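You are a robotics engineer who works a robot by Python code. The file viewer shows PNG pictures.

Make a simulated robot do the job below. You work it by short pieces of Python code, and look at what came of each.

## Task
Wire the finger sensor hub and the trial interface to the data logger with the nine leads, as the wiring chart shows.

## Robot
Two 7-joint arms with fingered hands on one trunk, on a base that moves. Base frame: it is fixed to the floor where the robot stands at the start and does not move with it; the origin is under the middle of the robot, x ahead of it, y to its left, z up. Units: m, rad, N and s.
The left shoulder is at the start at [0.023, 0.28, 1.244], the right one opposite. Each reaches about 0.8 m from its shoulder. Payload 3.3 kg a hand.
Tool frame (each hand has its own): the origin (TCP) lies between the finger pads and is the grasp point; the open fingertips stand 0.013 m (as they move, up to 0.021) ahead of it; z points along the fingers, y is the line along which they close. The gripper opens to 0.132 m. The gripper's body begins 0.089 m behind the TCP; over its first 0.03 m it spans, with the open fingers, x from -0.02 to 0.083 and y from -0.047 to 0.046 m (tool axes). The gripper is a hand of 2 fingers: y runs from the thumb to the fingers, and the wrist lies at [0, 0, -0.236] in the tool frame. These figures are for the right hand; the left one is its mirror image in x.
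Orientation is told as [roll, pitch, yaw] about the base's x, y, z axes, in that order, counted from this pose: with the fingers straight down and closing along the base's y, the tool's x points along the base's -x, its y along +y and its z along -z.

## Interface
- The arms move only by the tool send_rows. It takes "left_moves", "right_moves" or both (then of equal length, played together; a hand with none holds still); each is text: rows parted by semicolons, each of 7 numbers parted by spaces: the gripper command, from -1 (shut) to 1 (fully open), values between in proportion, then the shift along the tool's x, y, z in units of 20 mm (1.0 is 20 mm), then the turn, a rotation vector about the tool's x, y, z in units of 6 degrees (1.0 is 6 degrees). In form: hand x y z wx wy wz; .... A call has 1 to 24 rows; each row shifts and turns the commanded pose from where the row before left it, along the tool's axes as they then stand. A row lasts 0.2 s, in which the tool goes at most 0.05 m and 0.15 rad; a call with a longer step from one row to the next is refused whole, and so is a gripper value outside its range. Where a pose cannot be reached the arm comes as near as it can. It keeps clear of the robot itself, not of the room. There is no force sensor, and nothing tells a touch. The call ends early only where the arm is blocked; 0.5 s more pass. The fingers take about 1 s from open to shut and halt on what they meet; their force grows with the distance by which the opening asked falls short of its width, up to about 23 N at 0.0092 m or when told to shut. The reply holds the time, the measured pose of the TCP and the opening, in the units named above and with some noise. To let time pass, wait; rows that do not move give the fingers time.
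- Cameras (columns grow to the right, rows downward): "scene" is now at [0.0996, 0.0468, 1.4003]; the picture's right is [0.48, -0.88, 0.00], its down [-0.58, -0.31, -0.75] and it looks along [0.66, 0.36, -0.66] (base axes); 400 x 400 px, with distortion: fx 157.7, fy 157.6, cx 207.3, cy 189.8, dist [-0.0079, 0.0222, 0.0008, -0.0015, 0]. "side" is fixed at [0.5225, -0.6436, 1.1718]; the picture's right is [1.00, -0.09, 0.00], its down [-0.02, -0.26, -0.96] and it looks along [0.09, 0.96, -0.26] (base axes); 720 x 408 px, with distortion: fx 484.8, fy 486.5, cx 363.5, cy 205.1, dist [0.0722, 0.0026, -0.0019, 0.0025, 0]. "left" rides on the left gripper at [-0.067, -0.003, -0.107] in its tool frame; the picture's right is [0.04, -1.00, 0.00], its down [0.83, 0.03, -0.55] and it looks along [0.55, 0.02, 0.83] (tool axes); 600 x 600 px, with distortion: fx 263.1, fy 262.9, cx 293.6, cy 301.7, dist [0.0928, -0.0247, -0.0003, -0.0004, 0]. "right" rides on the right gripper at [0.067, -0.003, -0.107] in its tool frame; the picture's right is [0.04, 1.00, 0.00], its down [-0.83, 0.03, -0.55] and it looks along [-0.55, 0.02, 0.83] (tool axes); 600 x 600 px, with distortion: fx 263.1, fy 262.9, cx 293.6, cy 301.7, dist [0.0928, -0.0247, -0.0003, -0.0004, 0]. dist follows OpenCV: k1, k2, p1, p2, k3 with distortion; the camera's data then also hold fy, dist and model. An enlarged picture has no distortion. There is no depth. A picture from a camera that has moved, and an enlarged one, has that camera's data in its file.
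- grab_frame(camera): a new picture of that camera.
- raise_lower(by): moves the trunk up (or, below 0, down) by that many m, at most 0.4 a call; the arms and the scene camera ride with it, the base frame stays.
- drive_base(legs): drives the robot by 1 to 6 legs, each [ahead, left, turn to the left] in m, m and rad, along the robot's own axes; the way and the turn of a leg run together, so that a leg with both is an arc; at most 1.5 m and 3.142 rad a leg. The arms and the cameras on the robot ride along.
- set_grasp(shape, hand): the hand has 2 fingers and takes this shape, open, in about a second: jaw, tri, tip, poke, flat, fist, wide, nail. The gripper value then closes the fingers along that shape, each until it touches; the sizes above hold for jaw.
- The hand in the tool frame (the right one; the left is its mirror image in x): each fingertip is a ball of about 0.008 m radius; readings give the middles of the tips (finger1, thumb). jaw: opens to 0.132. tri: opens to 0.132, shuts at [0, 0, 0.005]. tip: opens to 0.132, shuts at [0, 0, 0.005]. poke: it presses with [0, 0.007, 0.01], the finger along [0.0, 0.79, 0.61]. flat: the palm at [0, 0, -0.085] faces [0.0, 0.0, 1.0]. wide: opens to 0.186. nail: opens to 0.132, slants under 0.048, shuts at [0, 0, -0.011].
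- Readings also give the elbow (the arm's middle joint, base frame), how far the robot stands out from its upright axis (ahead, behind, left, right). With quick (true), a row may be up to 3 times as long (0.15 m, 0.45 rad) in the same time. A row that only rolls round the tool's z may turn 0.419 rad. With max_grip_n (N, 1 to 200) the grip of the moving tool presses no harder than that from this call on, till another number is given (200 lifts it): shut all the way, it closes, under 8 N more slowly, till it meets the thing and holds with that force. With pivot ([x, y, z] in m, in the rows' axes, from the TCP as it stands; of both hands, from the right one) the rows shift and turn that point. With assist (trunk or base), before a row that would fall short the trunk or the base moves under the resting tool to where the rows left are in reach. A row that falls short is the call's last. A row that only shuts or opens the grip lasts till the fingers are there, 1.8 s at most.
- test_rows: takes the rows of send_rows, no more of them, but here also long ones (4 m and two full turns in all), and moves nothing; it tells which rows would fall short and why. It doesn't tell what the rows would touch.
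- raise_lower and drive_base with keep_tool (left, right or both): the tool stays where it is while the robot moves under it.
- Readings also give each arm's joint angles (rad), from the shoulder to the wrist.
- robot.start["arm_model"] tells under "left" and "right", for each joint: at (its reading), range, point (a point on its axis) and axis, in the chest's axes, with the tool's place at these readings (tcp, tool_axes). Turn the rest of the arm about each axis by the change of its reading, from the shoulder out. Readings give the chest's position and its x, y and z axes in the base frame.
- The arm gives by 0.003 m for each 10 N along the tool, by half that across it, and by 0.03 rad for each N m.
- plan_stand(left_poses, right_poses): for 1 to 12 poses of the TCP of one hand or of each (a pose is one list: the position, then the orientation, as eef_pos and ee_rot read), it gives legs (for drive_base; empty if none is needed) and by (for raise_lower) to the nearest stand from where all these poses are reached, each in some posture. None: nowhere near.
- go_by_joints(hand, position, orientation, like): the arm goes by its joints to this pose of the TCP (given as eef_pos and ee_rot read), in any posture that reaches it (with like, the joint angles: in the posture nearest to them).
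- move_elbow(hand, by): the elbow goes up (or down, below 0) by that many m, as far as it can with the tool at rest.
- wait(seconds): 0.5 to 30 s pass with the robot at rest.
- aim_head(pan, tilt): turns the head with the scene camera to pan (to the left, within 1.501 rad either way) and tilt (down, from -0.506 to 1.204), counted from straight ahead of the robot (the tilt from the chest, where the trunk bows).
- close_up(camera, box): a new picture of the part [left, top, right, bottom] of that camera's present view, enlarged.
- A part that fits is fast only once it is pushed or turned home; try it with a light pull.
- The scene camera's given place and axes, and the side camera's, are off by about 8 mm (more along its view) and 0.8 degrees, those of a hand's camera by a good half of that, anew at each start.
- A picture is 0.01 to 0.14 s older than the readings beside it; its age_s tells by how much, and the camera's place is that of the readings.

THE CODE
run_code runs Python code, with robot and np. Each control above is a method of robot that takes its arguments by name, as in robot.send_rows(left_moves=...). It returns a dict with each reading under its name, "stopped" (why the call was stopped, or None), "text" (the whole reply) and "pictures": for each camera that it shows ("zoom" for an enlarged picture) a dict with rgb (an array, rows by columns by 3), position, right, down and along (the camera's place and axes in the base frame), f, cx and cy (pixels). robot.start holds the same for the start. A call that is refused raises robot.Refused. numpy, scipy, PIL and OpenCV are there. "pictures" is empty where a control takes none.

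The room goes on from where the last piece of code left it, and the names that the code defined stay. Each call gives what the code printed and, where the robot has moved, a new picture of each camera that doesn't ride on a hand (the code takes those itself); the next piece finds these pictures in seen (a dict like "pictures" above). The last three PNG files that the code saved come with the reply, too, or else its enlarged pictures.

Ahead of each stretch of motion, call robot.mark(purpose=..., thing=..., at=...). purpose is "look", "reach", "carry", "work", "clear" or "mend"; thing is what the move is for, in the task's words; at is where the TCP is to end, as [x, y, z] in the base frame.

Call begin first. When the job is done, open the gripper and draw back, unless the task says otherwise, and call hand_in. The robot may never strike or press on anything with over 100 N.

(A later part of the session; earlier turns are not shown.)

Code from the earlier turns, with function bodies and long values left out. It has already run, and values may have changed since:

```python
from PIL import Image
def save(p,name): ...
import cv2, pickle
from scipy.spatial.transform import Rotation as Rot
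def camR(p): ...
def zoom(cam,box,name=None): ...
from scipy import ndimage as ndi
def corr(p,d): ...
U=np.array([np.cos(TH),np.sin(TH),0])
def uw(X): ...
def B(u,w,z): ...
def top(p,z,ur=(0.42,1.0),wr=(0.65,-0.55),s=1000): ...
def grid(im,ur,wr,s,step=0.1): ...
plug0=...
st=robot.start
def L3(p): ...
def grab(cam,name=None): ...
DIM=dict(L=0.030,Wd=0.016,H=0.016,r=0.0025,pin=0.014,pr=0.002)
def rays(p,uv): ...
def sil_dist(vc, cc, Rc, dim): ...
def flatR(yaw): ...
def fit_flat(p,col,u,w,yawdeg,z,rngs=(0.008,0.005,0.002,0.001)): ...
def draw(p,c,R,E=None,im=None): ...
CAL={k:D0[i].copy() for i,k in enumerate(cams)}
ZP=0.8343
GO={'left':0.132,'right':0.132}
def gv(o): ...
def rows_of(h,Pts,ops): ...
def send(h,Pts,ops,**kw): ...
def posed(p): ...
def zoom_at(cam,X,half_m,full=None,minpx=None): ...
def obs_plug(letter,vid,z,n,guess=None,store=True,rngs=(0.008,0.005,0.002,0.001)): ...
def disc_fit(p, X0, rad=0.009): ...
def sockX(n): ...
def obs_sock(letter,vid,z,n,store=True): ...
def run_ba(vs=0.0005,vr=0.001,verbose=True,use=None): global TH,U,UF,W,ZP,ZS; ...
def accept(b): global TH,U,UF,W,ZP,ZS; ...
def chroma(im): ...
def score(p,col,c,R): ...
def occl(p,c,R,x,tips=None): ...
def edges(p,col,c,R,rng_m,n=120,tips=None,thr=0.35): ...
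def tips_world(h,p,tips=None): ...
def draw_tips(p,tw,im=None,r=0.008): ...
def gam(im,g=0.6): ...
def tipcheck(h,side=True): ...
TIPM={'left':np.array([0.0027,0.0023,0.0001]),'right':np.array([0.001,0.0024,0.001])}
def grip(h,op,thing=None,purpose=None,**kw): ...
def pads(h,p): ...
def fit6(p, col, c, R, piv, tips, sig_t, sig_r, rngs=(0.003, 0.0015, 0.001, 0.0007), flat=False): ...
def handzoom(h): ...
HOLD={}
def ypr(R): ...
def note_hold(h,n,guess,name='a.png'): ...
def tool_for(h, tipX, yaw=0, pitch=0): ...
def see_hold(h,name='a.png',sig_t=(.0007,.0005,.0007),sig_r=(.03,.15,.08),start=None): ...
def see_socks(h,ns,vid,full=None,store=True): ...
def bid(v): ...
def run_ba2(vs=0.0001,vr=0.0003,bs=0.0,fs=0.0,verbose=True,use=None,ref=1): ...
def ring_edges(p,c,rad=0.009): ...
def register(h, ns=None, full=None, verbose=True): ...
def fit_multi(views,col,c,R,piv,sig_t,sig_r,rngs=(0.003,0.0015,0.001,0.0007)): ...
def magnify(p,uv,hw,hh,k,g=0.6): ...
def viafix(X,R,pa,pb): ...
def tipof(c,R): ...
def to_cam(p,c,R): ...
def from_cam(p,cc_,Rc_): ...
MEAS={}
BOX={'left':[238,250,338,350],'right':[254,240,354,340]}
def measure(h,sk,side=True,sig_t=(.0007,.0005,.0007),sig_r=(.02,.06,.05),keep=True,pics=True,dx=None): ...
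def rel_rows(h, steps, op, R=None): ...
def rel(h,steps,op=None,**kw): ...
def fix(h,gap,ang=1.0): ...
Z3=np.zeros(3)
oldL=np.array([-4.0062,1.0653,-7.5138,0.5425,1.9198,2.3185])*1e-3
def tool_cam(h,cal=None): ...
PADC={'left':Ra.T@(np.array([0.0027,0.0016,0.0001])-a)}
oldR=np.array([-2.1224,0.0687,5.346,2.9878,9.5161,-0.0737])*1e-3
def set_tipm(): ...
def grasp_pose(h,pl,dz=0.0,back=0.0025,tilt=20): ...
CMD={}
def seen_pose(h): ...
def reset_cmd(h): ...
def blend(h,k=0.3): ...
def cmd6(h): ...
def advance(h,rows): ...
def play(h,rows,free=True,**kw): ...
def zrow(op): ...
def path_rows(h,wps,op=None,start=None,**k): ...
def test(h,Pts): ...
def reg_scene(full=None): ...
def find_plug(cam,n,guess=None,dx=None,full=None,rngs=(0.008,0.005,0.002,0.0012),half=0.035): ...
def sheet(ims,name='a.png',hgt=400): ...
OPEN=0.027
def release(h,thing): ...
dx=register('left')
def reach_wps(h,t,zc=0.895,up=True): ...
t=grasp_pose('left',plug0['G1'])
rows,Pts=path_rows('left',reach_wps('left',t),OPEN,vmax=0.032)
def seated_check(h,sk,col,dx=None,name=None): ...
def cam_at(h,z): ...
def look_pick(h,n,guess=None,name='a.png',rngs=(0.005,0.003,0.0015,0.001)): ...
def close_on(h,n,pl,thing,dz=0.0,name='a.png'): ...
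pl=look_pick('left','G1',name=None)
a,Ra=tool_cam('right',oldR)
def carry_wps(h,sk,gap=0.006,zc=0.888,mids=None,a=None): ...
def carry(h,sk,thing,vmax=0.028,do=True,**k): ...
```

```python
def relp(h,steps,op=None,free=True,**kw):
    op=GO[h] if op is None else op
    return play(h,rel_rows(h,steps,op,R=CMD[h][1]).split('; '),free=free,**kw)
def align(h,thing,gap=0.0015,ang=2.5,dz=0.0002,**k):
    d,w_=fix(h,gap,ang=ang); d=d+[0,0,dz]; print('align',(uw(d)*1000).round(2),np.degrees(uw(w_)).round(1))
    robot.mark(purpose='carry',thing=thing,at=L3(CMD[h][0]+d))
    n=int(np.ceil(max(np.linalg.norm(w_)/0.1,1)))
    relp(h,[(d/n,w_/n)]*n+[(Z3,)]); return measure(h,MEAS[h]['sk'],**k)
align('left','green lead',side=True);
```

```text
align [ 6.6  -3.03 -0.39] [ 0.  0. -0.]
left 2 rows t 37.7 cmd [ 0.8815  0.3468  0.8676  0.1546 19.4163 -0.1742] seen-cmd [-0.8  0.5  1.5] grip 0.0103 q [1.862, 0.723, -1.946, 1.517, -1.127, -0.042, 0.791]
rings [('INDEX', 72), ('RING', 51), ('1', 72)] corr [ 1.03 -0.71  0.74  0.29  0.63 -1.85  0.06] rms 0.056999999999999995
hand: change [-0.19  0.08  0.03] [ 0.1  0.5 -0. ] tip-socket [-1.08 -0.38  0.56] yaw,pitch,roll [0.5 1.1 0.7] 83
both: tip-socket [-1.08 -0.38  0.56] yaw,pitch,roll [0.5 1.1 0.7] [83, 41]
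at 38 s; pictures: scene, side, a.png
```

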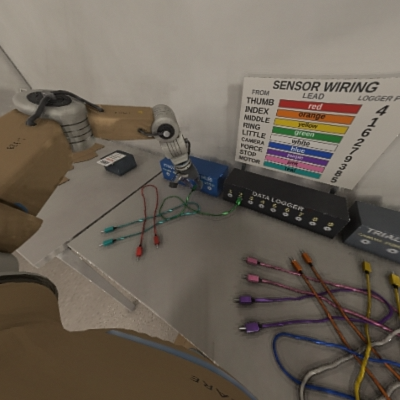

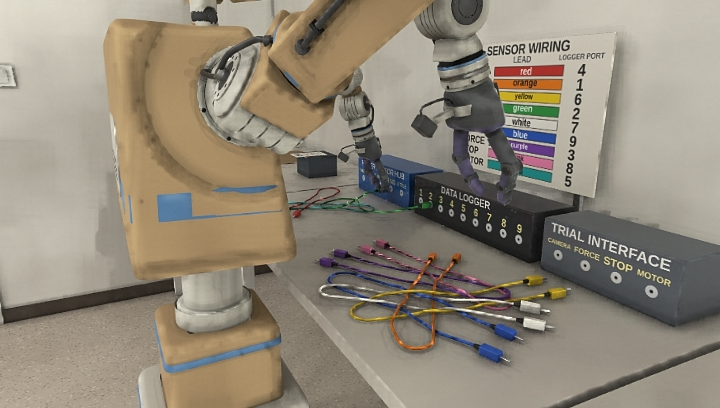

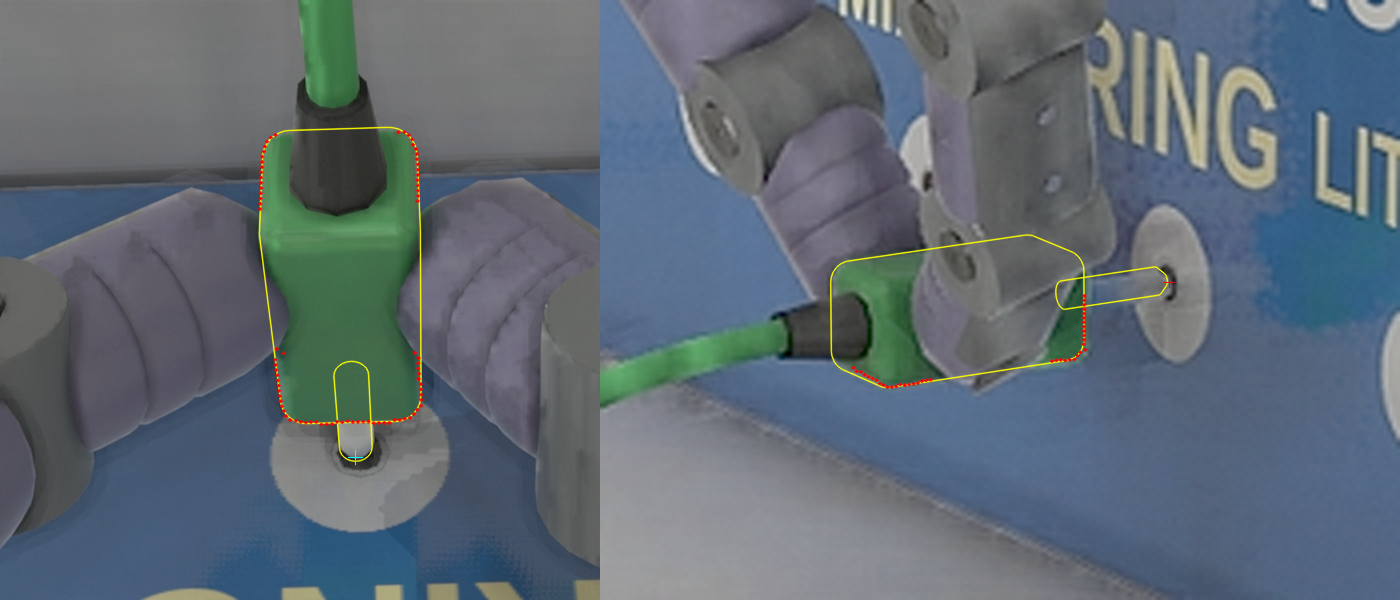

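```python
def fit_multi(views,col,c,R,piv,sig_t,sig_r,rngs=(0.003,0.0015,0.001,0.0007)):
    x=np.zeros(6); sg=np.r_[sig_t,sig_r]; sc=np.array([.001]*3+[.03]*3)
    def ps(x):
        dR=R@Rot.from_rotvec(x[3:]).as_matrix()@R.T; return piv+dR@(c-piv)+R@x[:3],dR@R
    for rg in rngs:
        Es=[edges(p,col,*ps(x),max(rg,mr),n=160,tips=tp_) for p,tp_,mr in views]; vs_=[rays(v_[0],E) if len(E) else None for v_,E in zip(views,Es)]; fs=max(rg/6,0.0001)
        RC=[camR(v_[0]) for v_ in views]
        def raw(x):
            c_,R_=ps(x); return [sil_dist(v,(c_-p['position'])@Rc,Rc.T@R_,DIM) if v is not None else np.zeros(0) for (p,_,mr),v,Rc in zip(views,vs_,RC)]
        for it in range(12):
            ds=raw(x); wt=np.concatenate([1/np.sqrt(1+(d/max(fs,mr/6))**2)/(0.0002 if mr==0 else 0.0004) for d,(p,_,mr) in zip(ds,views)]); r0=np.concatenate(ds)
            J=np.array([(np.concatenate(raw(x+np.eye(6)[i]*sc[i]*0.02))-r0)/(sc[i]*0.02) for i in range(6)]).T
            A_=np.vstack([J*wt[:,None],np.diag(1/sg)]); dx_=np.linalg.lstsq(A_,-np.r_[r0*wt,x/sg],rcond=None)[0]; x=x+dx_
            if np.abs(dx_/sc).max()<0.01: break
    return (*ps(x),Es,x)
m=measure('left','RING',side=True,pics=False)
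def push(h,thing,lead=0.0085,dz=0.0002,**k):
    d,_=fix(h,0.0); lat=d-(d@U)*U+[0,0,dz]; gap=d@U; depth=gap+DIM['pin']+lead
    robot.mark(purpose='work',thing=thing,at=L3(CMD[h][0]+(gap+DIM['pin'])*U))
    rest=depth-gap-0.001
    relp(h,[(lat*0.8+U*max(gap-0.001,0),),(U*(min(gap,0.001)+0.001+rest*0.12),),(U*rest*0.26,),(U*rest*0.26,),(U*rest*0.22,),(U*rest*0.14,),(Z3,)],free=False)
    return measure(h,MEAS[h]['sk'],sig_t=(.002,.001,.001),sig_r=(.03,.1,.08),**k)
push('left','green lead');
```

```text
rings [('INDEX', 72), ('RING', 50), ('1', 72)] corr [ 1.04 -0.71  0.74  0.28  0.6  -1.85  0.05] rms 0.056999999999999995
hand: change [-0.06  0.    0.04] [-0.  0.  0.] tip-socket [-1.14 -0.36  0.6 ] yaw,pitch,roll [0.6 1.1 0.6] 83
both: tip-socket [-1.07 -0.37  0.37] yaw,pitch,roll [0.5 0.6 0.7] [82, 41]
left 7 rows t 39.2 cmd [ 0.9047  0.3473  0.8677  0.1546 19.4163 -0.1742] seen-cmd [-6.4 -0.2 -0.4] grip 0.0109 q [1.843, 0.656, -1.953, 1.367, -1.119, 0.014, 0.721]
rings [('INDEX', 72), ('MIDDLE', 56), ('LITTLE', 45), ('1', 72)] corr [ 0.85 -0.96 -1.28 -0.2   1.88 -2.65  0.04] rms 0.048
hand: change [-1.12 -0.33  0.09] [ 0.6 -1.5 -0.5] tip-socket [13.84 -0.08  0.7 ] yaw,pitch,roll [-0.1  1.9  1.3] 78
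both: tip-socket [13.24 -0.06  0.61] yaw,pitch,roll [-0.1  0.4  1.1] [77, 33]
at 39 s; pictures: scene, side, a.png
```

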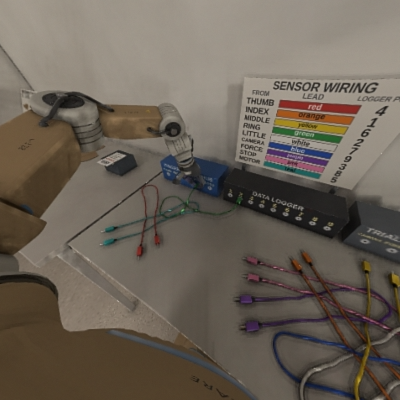

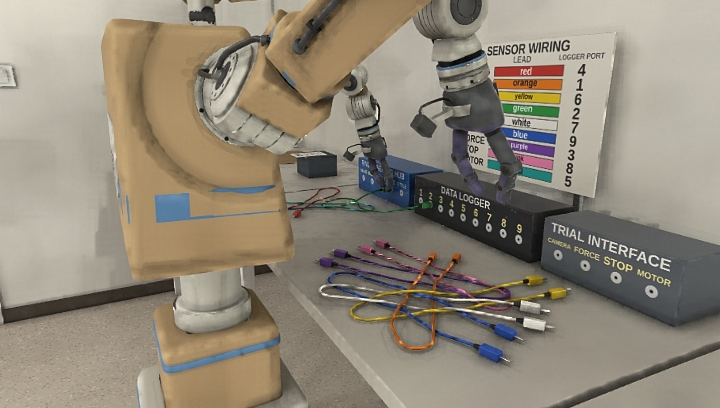

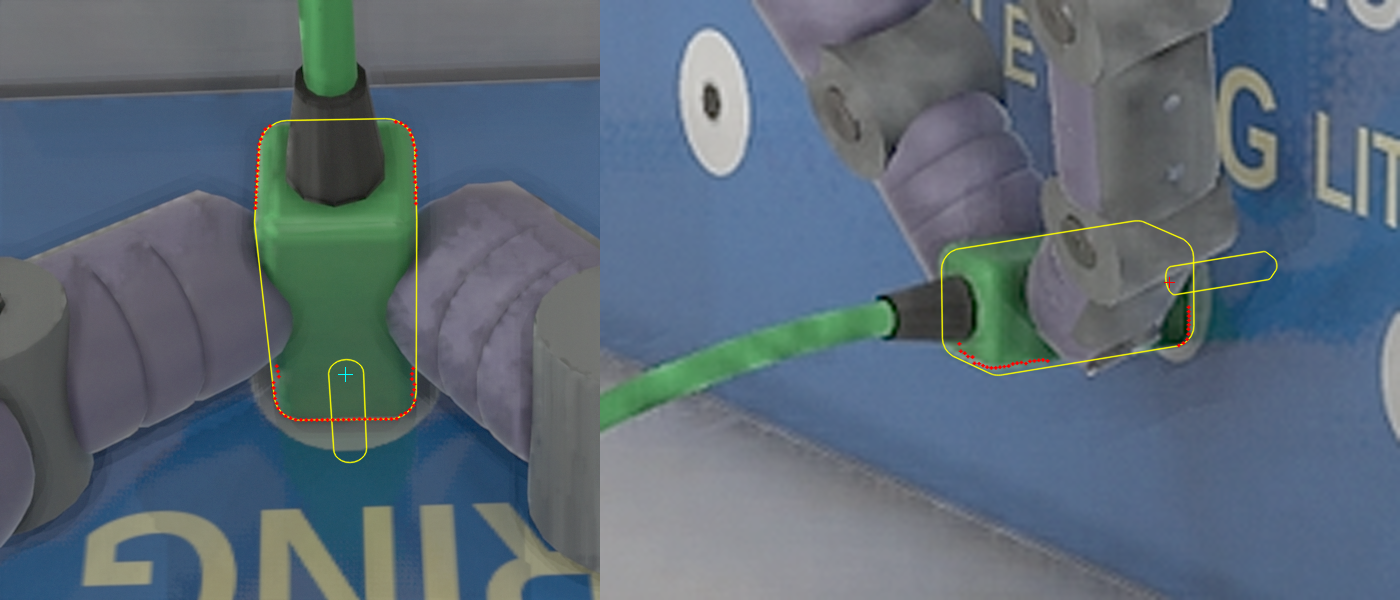

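```python
def pull(h,thing,back=0.0105,**k):
    robot.mark(purpose='work',thing=thing,at=L3(CMD[h][0]-back*U))
    relp(h,[(-U*back*0.6,),(-U*back*0.4,),(Z3,)],free=False)
    m=measure(h,MEAS[h]['sk'],sig_t=(.002,.001,.001),sig_r=(.03,.1,.08),**k)
    return (tipof(m['c'],m['R'])-sockX(m['sk']))@U
DONE={'2':'G'}
def let_go(h,thing):
    robot.mark(purpose='clear',thing=thing,at=L3(CMD[h][0]))
    play(h,[zrow(OPEN)]*2); sk=MEAS[h]['sk']; DONE[sk]=HOLD[h]['n'][0]
    return seated_check(h,sk,HOLD[h]['n'][0],name='b.png')
dep=pull('left','green lead',pics=False)
if dep>0.0125:
    let_go('left','green lead')
    dxs,fs_=reg_scene(); res_=[find_plug('scene',n,dx=dxs,full=fs_) for n in ['R1','R2','T1','T2']]; sheet([r_[1] for r_ in res_])
    save(zoom('scene',[90,150,250,310]),'c.png')
```

```text
left 3 rows t 40.3 cmd [ 0.8942  0.3473  0.8677  0.1546 19.4163 -0.1742] seen-cmd [ 1.8 -0.4 -0.1] grip 0.0104 q [1.88, 0.675, -1.995, 1.435, -1.091, 0.005, 0.766]
rings [('INDEX', 72), ('MIDDLE', 54), ('LITTLE', 44), ('1', 72)] corr [ 1.32 -0.43  0.04 -0.52  0.94 -2.46  0.04] rms 0.066
hand: change [ 1.1   0.26 -0.04] [0.3 0.9 0.3] tip-socket [13.66 -0.    0.72] yaw,pitch,roll [0.4 1.7 1.6] 78
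both: tip-socket [13.23 -0.06  0.57] yaw,pitch,roll [0.2 0.4 1. ] [76, 36]
left 2 rows t 41.4 cmd [ 0.8948  0.3477  0.8677  0.1289 19.4332 -0.1634] seen-cmd [ 1.8  1.3 -0.2] grip 0.0276 q [1.88, 0.677, -1.995, 1.436, -1.093, 0.007, 0.766]
seated RING centre-socket [-14.21  -0.09   0.08] ypr [0.2 1.5 1.4] 137
scene reg 11 [ 0.3  0.5  0.2 -0.3 -1.   1. ]
scene R1 [   0.5769    0.3609 -142.554 ] moved [ 0.3  0.4 -0.3] 112 0.21
scene R2 [   0.6322    0.3404 -130.7968] moved [-0.5 -0.4 -1. ] 112 0.04
scene T1 [  0.5526   0.4756 140.776 ] moved [-0.1 -0.  -1.9] 106 0.18
scene T2 [  0.5861   0.5166 140.1814] moved [ 0.3 -0.2 -1.4] 106 0.23
at 41 s; pictures: scene, side, b.png, a.png, c.png
```

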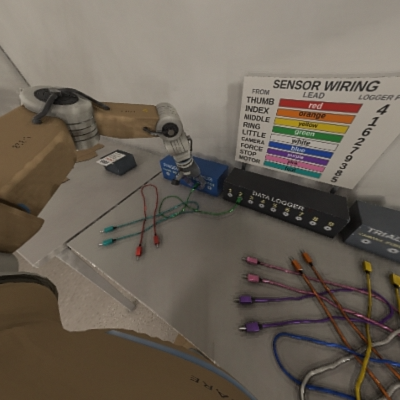

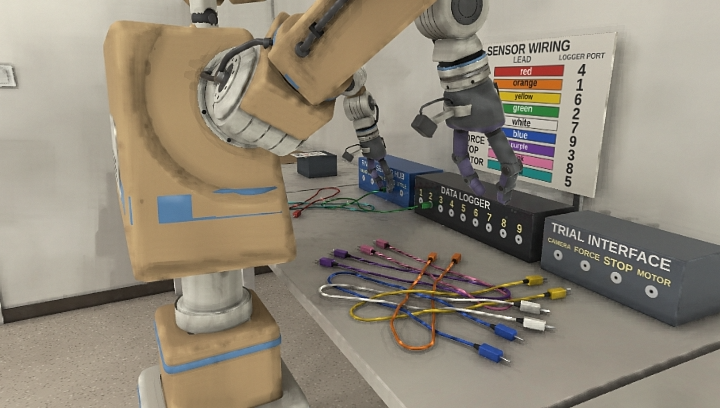

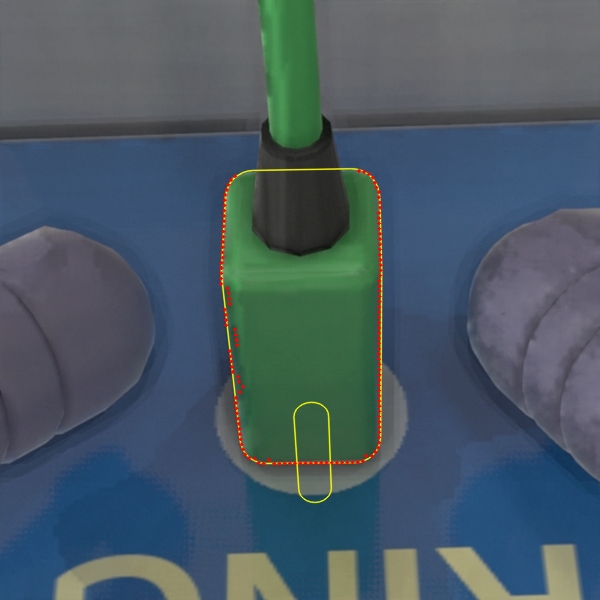

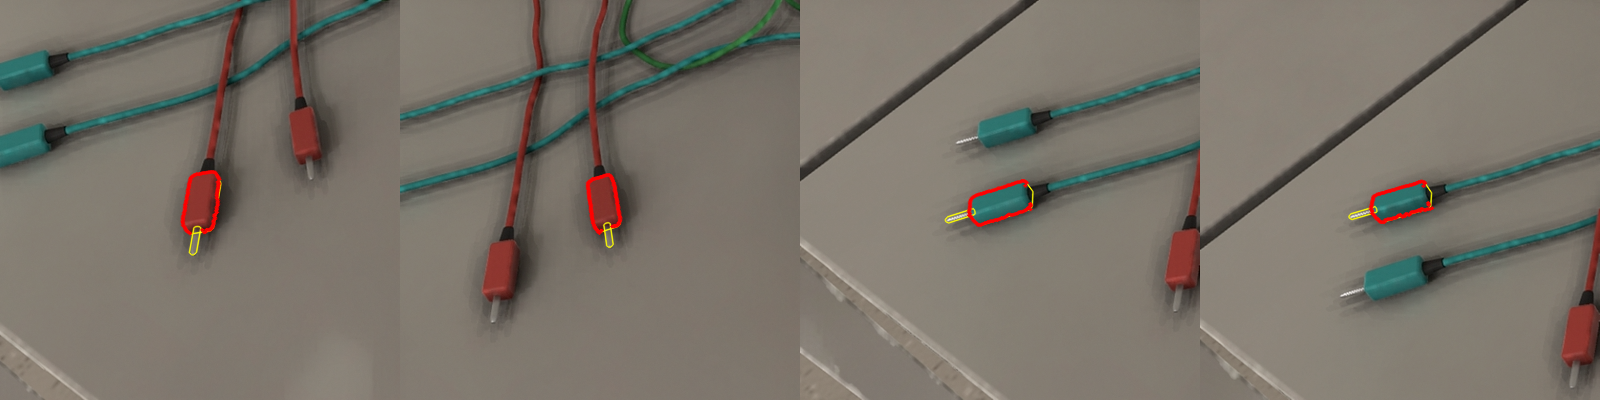

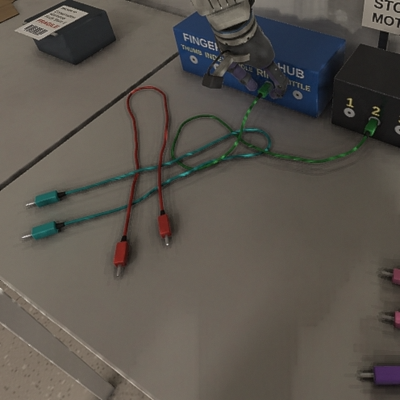

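```python
for n,r_ in zip(['R1','R2','T1','T2'],res_): plug0[n]=r_[0]
fr=grab('right'); fs_=grab('scene')
def mosaic(zs,ur,wr,s,z=None):
    im=None
    for p in zs:
        t=top(p,ZP-0.002 if z is None else z,ur,wr,s)
        if im is None: im=np.zeros_like(t)
        m=ndi.binary_erosion(t.sum(2)>0,iterations=3); im[m]=t[m]
    return grid(gam(im,0.8),ur,wr,s,0.05)
zs_=[corr(corr(zoom('scene',b_),CAL['c']),dxs) for b_ in ([230,230,400,400],[260,290,370,400],[300,300,400,400],[300,230,400,330])]
zr_=[corr(zoom('right',b_),CAL['r']) for b_ in ([300,0,600,300],[300,100,450,250],[330,0,480,150],[430,0,580,150])]
Image.fromarray(mosaic(zs_,(0.48,0.88),(0.05,-0.40),2500)).save('a.png')
Image.fromarray(mosaic(zr_,(0.58,0.82),(-0.08,-0.36),4000)).save('b.png')
```

```text
at 41 s; pictures: a.png, b.png
```

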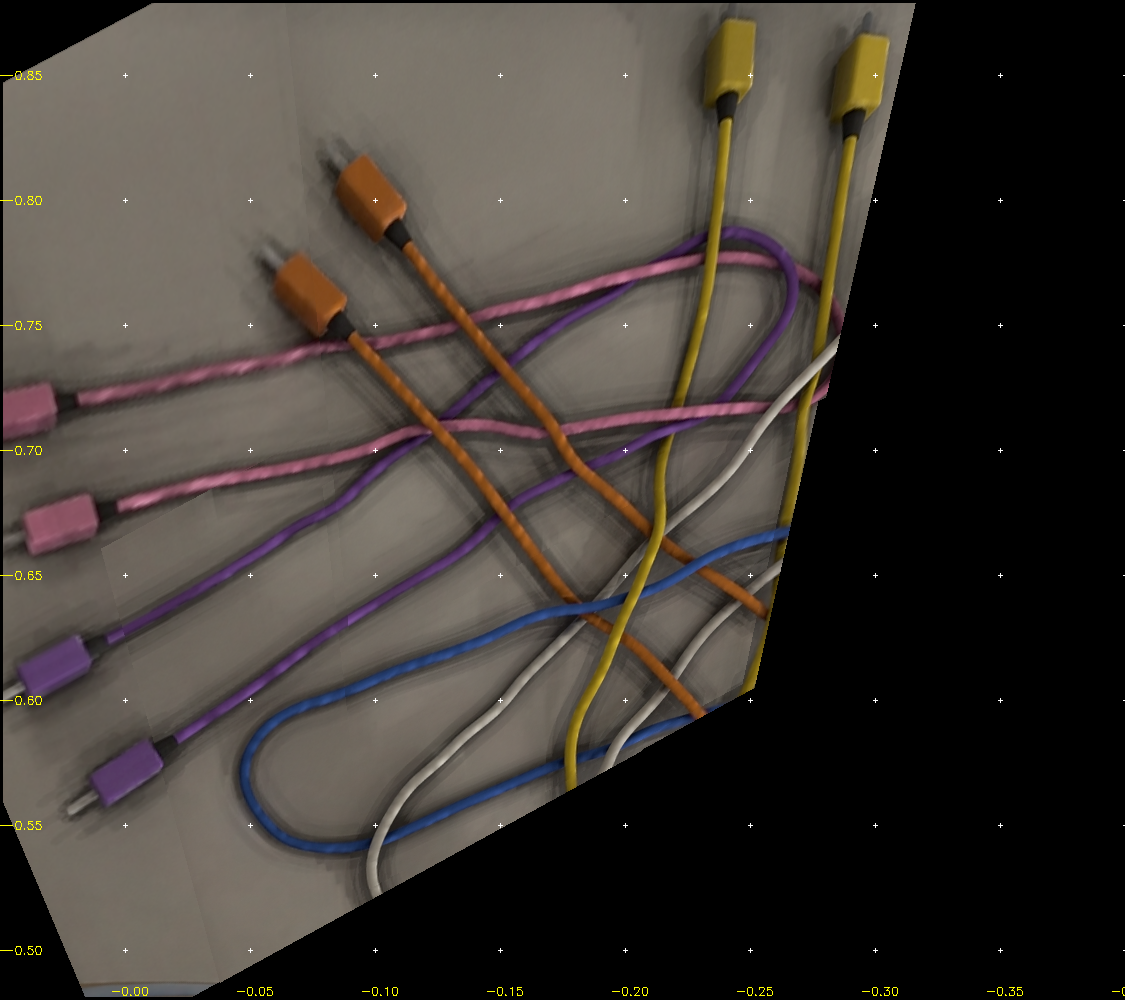

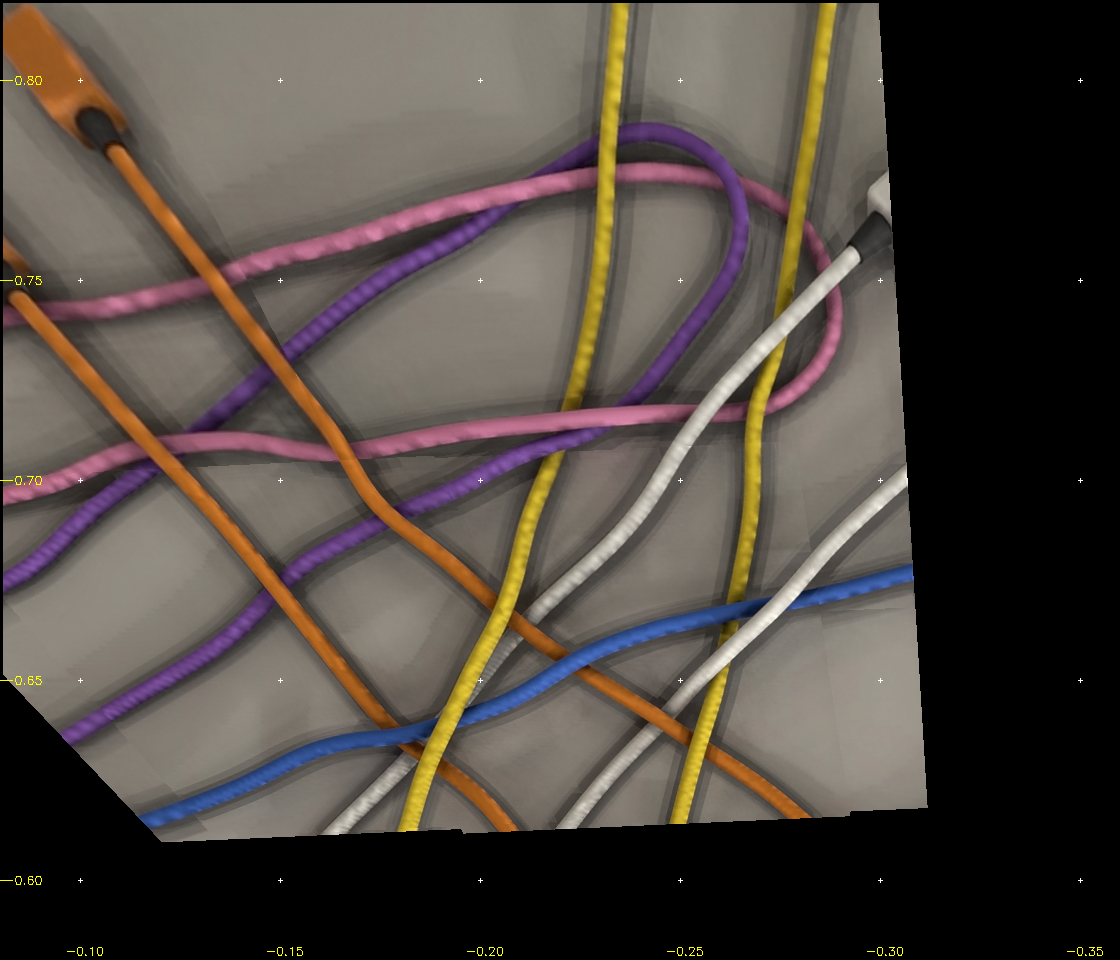

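```python
import datetime
def reach(h,n,thing,pl=None,vmax=0.032,do=True,wps=None,**k):
    pl=pl or plug0[n]; t=grasp_pose(h,pl)
    rows,Pts=path_rows(h,(wps+[t+[0,0,0.022,0,0,0],t]) if wps else reach_wps(h,t,**k),OPEN,vmax=vmax); ok=test(h,Pts)
    if not(ok and do): print(Pts.round(3)); return None
    robot.mark(purpose='reach',thing=thing,at=L3(B(*t[:3])))
    play(h,rows+[zrow(OPEN)]); return look_pick(h,n,guess=pl[:3],name='b.png')
pl=reach('left','R2','red lead')
```

```text
left 21 rows t 45.8 cmd [   0.6358    0.3427    0.8348 -130.7771   19.9937   -0.0292] seen-cmd [ 0.2  0.8 -0. ] grip 0.0284 q [2.016, 1.065, -2.192, 2.012, -1.187, 0.405, -1.379]
plug [   0.6332    0.3414 -130.9317] dz by scale 0.43 pitch,roll [-0.4  0.1] needed shift along,across,up [-1.2  0.2 -0. ] yaw -0.2 137 0.06
at 46 s; pictures: scene, side, b.png
```

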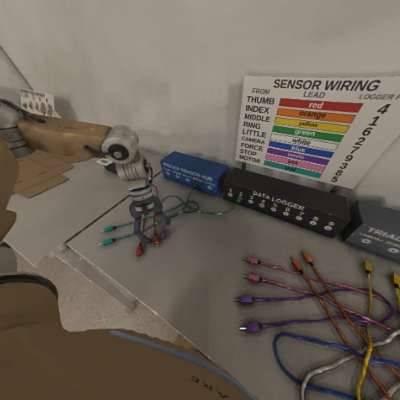

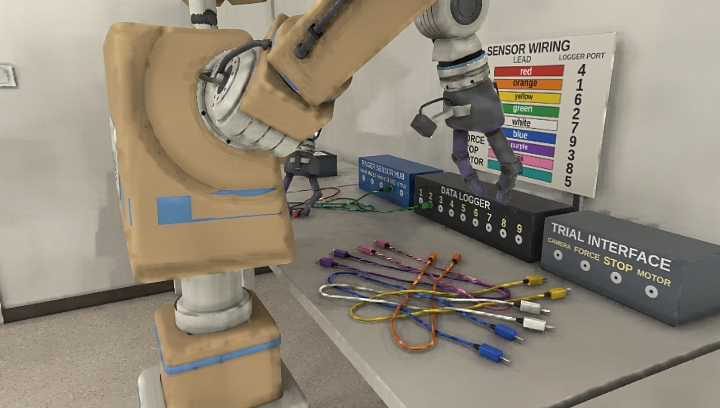

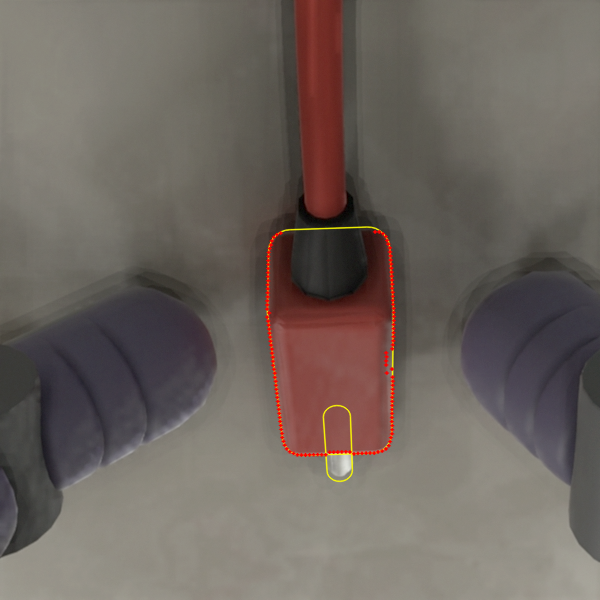

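```python
close_on('left','R2',pl,'red lead',name='b.png')
BIAS={'left':np.array([-0.0012,0.002,0.0003]),'right':np.zeros(3)}
def carry_wps(h,sk,gap=0.006,zc=0.888,mids=None,a=None):
    a=cmd6(h) if a is None else a; pre=tool_for(h,sockX(sk)-gap*U-B(*BIAS[h])); b_=pre-[0.018,0,0,0,0,0]
    if mids is None:
        m1=a+(b_-a)*0.3; m1[2]=zc; m1[3]=a[3]+(pre[3]-a[3])*0.38
        m2=a+(b_-a)*0.85; m2[2]=zc-0.006; m2[3]=a[3]+(pre[3]-a[3])*0.93; m2[0]=min(m2[0],0.83); m2[1]=a[1]+(pre[1]-a[1])*0.93
        mids=[m1,m2]
    return [a+[0,0,0.022,0,0,0]]+mids+[b_,pre]
if 0.007<st['left_grip_width']<0.0125 and carry('left','THUMB','red lead'): measure('left','THUMB',side=True)
```

```text
left 5 rows t 47.3 cmd [   0.6368    0.3436    0.8348 -130.8514   20.0091   -0.0014] seen-cmd [ 0.2  0.3 -0. ] grip 0.0106 q [2.016, 1.066, -2.192, 2.009, -1.185, 0.405, -1.382]
held R2 ypr [-131.7   -0.4    0. ] dz 0.58 pad in plug frame [-2.8 -0.6  1.5] 65
left 21 rows t 52.6 cmd [ 0.8774  0.5132  0.8665  0.7938 20.4702  0.004 ] seen-cmd [ 0.3 -1.4 -0.5] grip 0.0113 q [1.92, 0.956, -2.1, 1.227, -1.014, 0.15, 0.326]
rings [('THUMB', 58), ('MIDDLE', 72), ('RING', 46)] corr [ 0.19 -0.33  0.2  -0.49 -1.54 -2.72  0.05] rms 0.048
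hand: change [0.04 0.11 0.13] [0.2 0.6 0.7] tip-socket [-4.88 -2.68 -1.35] yaw,pitch,roll [ 0.6 -0.3  0.2] 83
both: tip-socket [-5.23 -2.68 -1.41] yaw,pitch,roll [ 0.6 -1.1  0.3] [83, 46]
at 53 s; pictures: scene, side, b.png, a.png
```

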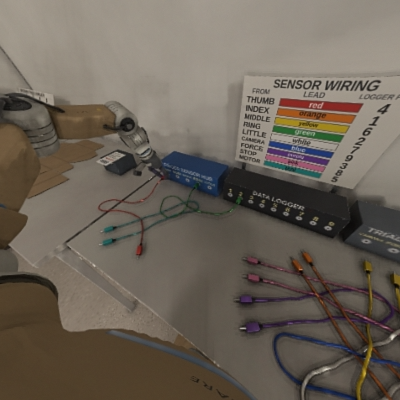

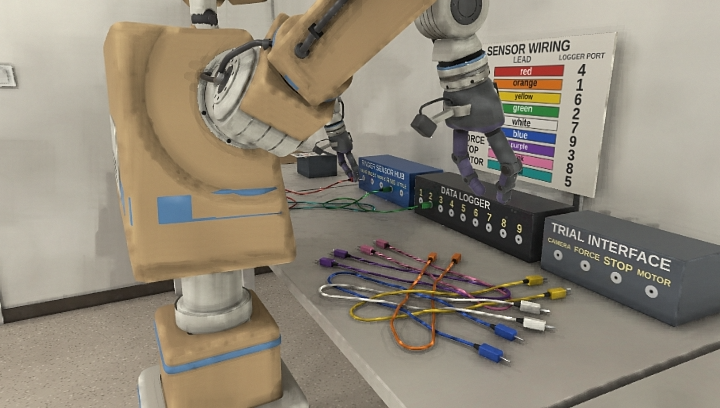

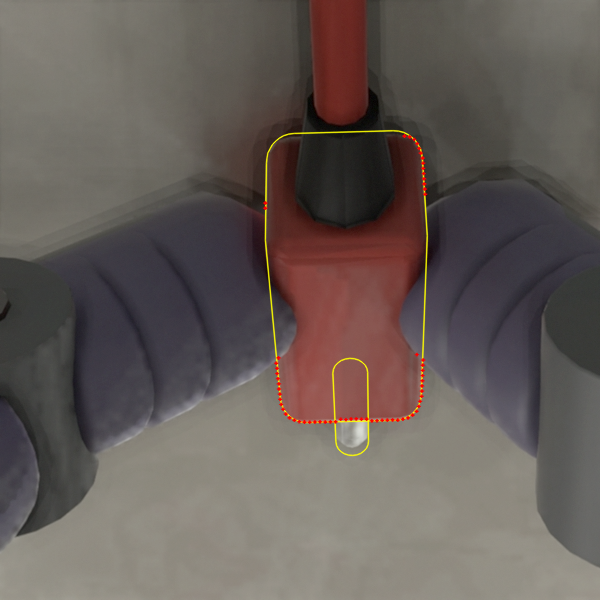

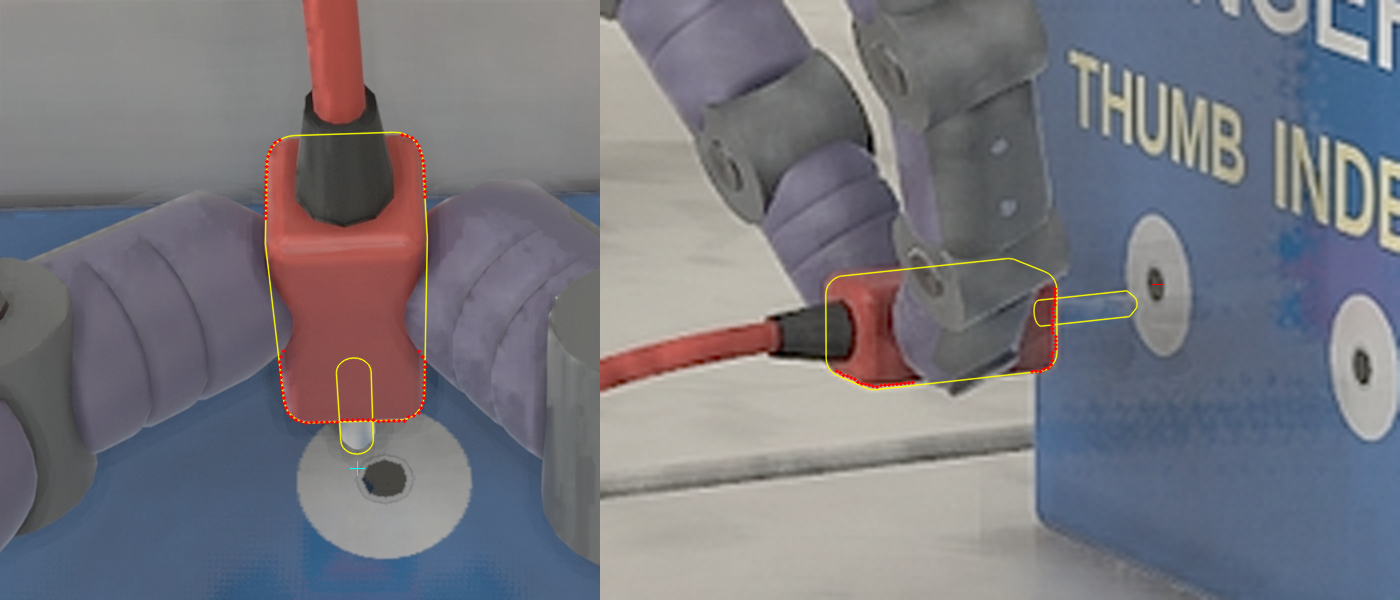

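```python
BIAS['left']=np.zeros(3)
def offs(h): m=MEAS[h]; return uw(tipof(m['c'],m['R'])-sockX(m['sk']))
measure('left','THUMB',side='use',pics=False)
align('left','red lead',side='use',gap=0.002)
o=offs('left'); import shutil; shutil.copy('a.png','b.png')
if np.hypot(o[1],o[2]-0.0002)<0.0012: push('left','red lead',side='use')
```

```text
rings [('THUMB', 58), ('MIDDLE', 72), ('RING', 47)] corr [ 0.2  -0.33  0.2  -0.51 -1.55 -2.72  0.05] rms 0.048
hand: change [-0.05 -0.    0.05] [0.2 0.1 0. ] tip-socket [-4.93 -2.66 -1.34] yaw,pitch,roll [ 0.6 -0.4  0.4] 83
both: tip-socket [-5.22 -2.67 -1.42] yaw,pitch,roll [ 0.6 -1.1  0.4] [83, 46]
align [3.22 2.67 1.62] [ 0.  0. -0.]
left 2 rows t 53.1 cmd [ 0.8807  0.5155  0.8682  0.7594 20.5177 -0.0233] seen-cmd [ 0.4 -1.4  0.4] grip 0.0113 q [1.922, 0.946, -2.101, 1.199, -1.018, 0.168, 0.312]
rings [('THUMB', 51), ('MIDDLE', 72), ('RING', 46)] corr [ 0.49 -1.26  0.14  0.11 -0.55 -1.25  0.05] rms 0.051000000000000004
hand: change [ 0.18 -0.01 -0.22] [-0.2 -0.7 -0. ] tip-socket [-2.45 -0.14  1.26] yaw,pitch,roll [ 0.5 -0.4  0. ] 83
both: tip-socket [-2.8  -0.15  1.21] yaw,pitch,roll [ 0.5 -1.1 -0. ] [83, 47]
left 7 rows t 54.7 cmd [ 0.9055  0.5158  0.867   0.7594 20.5177 -0.0233] seen-cmd [-7.4  1.   0. ] grip 0.0113 q [1.876, 0.841, -2.115, 1.018, -1.011, 0.253, 0.271]
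rings [('INDEX', 47), ('MIDDLE', 72)] corr [-0.56 -1.12 -0.43 -0.13 -0.45 -2.21  0.03] rms 0.039
hand: change [-0.55 -0.57 -0.43] [ 1.  -3.1 -0.9] tip-socket [14.21 -0.2   0.12] yaw,pitch,roll [-0.3  1.2  1. ] 78
both: tip-socket [13.46 -0.25  0.24] yaw,pitch,roll [-0.4 -0.1  0.9] [79, 34]
at 55 s; pictures: scene, side, b.png, a.png
```

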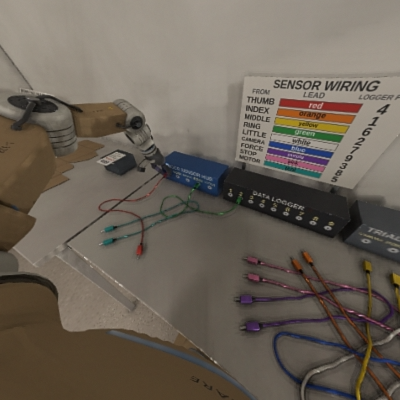

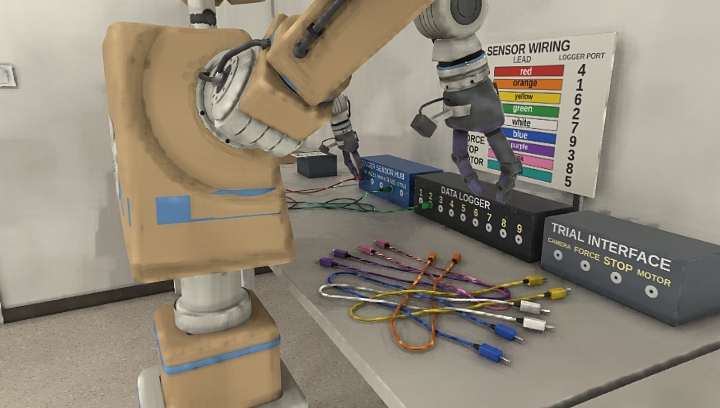

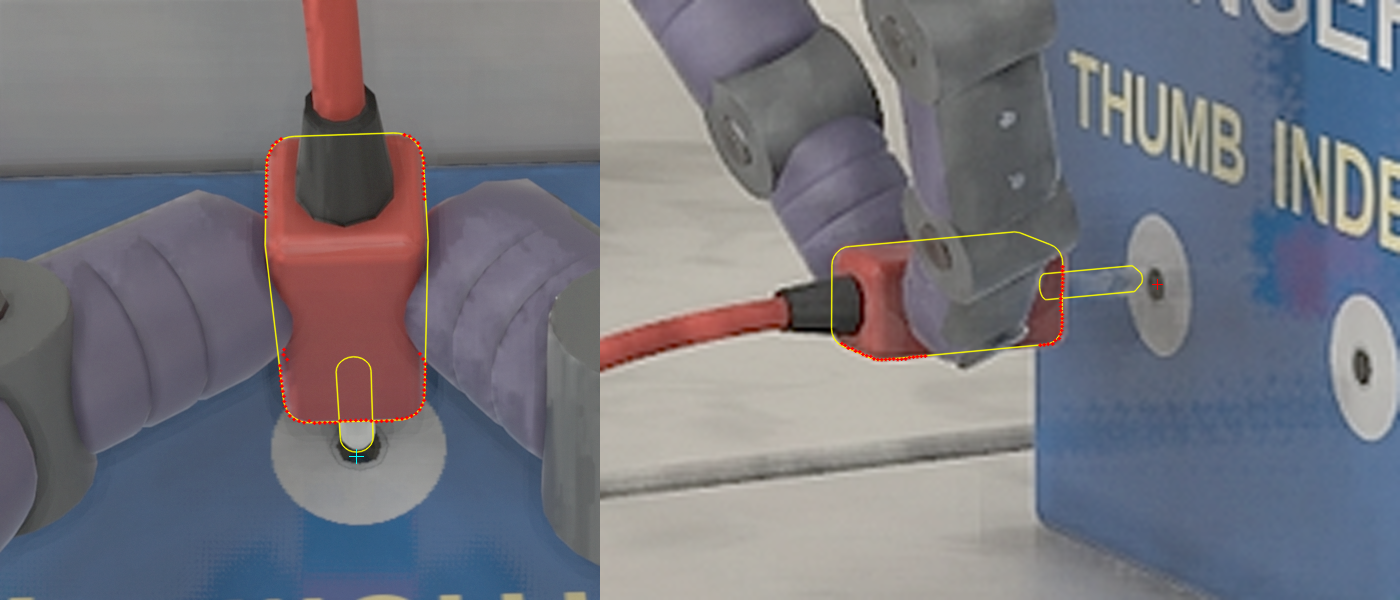

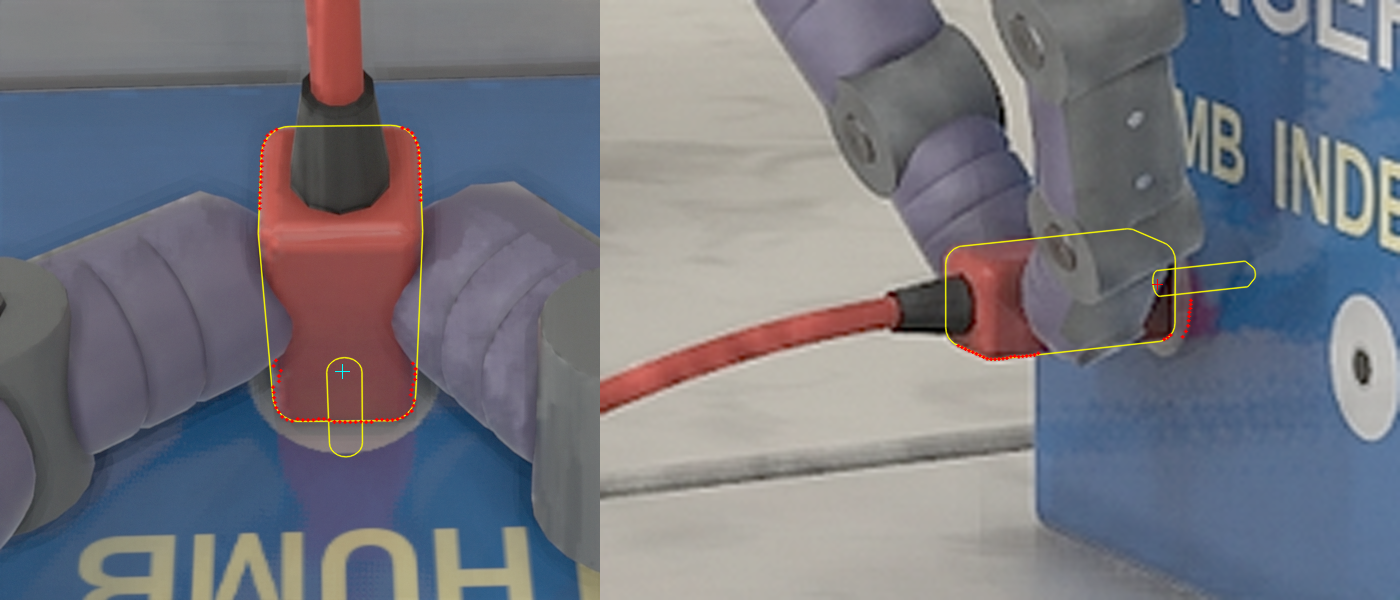

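```python
dep=pull('left','red lead',pics=False,side='use')
if dep>0.0125:
    let_go('left','red lead')
    dxs,fs_=reg_scene()
    zs_=[corr(corr(zoom('scene',b_),CAL['c']),dxs) for b_ in ([70,140,270,340],[80,165,190,275],[150,170,250,270])]
    Image.fromarray(mosaic(zs_,(0.48,0.92),(0.68,0.0),1600)).save('a.png')
import importlib.util as iu; print([m for m in ['numba','matplotlib','torch','jax'] if iu.find_spec(m)]); import os; print(os.cpu_count(), shutil.which('gcc'), shutil.which('cc'))
```

```text
left 3 rows t 55.8 cmd [ 0.895   0.5158  0.867   0.7594 20.5177 -0.0233] seen-cmd [ 1.7 -0.1  0.4] grip 0.0113 q [1.888, 0.883, -2.101, 1.084, -1.005, 0.213, 0.283]
rings [('INDEX', 45), ('MIDDLE', 72)] corr [-0.61 -0.94 -0.26 -0.26 -0.05 -1.71  0.03] rms 0.039
hand: change [ 1.9   0.22 -0.8 ] [-0.1 -0.6  0.4] tip-socket [14.15 -0.29  0.23] yaw,pitch,roll [-0.2  1.2  0.7] 79
both: tip-socket [13.32 -0.23  0.43] yaw,pitch,roll [-0.1  0.3  0.7] [79, 35]
left 2 rows t 56.9 cmd [ 0.8949  0.516   0.8669  0.7559 20.5182 -0.0173] seen-cmd [-0.2  0.5 -0.2] grip 0.0283 q [1.89, 0.883, -2.101, 1.087, -1.009, 0.215, 0.284]
seated THUMB centre-socket [-13.35   0.01  -0.49] ypr [-0.   1.7  1. ] 137
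scene reg 12 [ 0.2  0.5  0.1 -0.3 -1.   1.1]
[]
2 None None
at 57 s; pictures: scene, side, b.png, a.png
```

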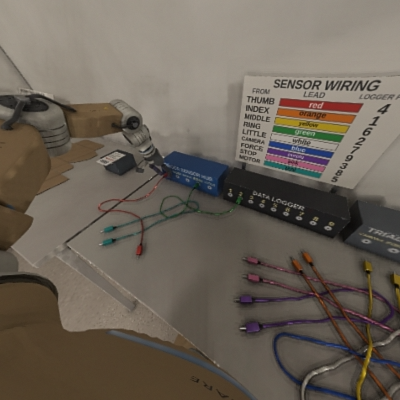

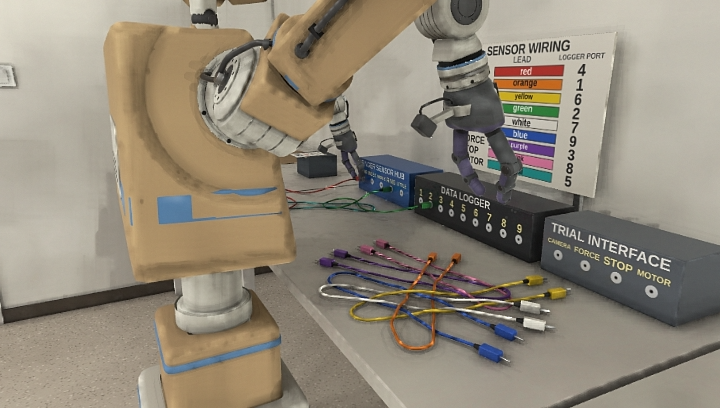

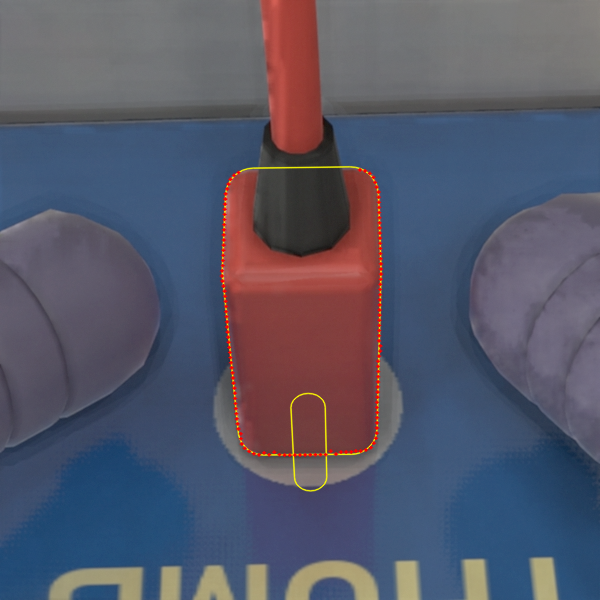

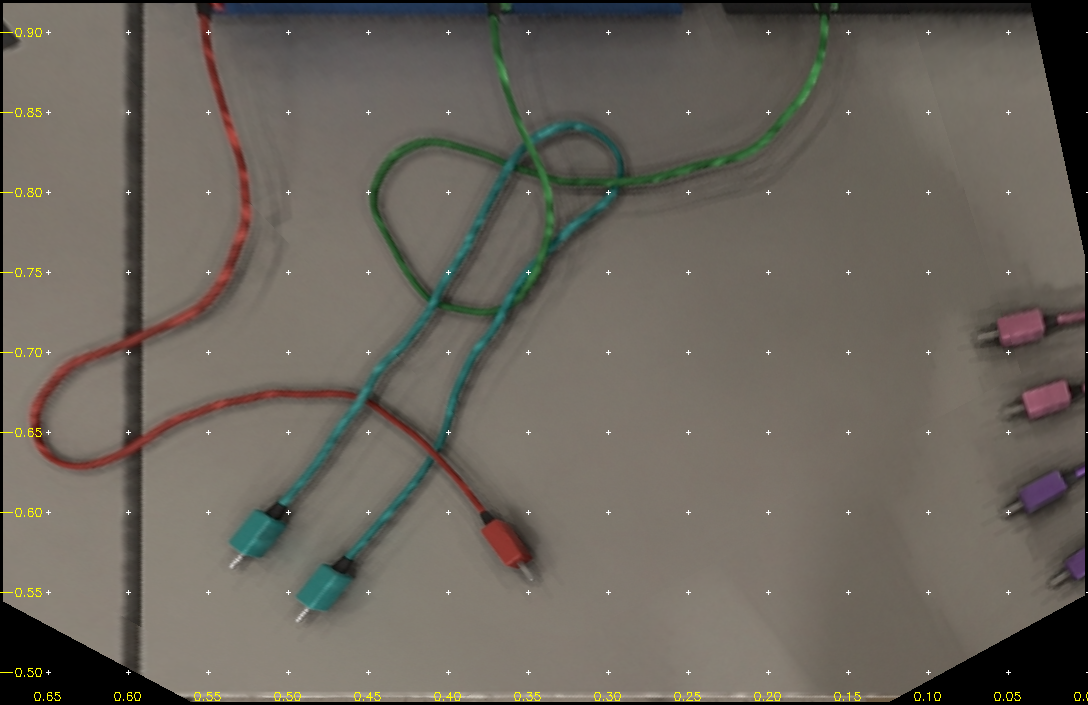

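```python
z1=zoom_at('scene',B(0.78,0.35,ZP),0.08); z2=zoom_at('side',B(0.78,0.35,ZP),0.06)
Image.fromarray(cv2.resize(gam(z1['rgb'],0.7),None,fx=2.2,fy=2.2,interpolation=cv2.INTER_CUBIC)).save('a.png')
Image.fromarray(cv2.resize(gam(z2['rgb'],0.8),None,fx=1.8,fy=1.8,interpolation=cv2.INTER_CUBIC)).save('b.png')
save(zoom('left',[0,0,300,300]),'c.png')
```

```text
at 57 s; pictures: a.png, b.png, c.png
```

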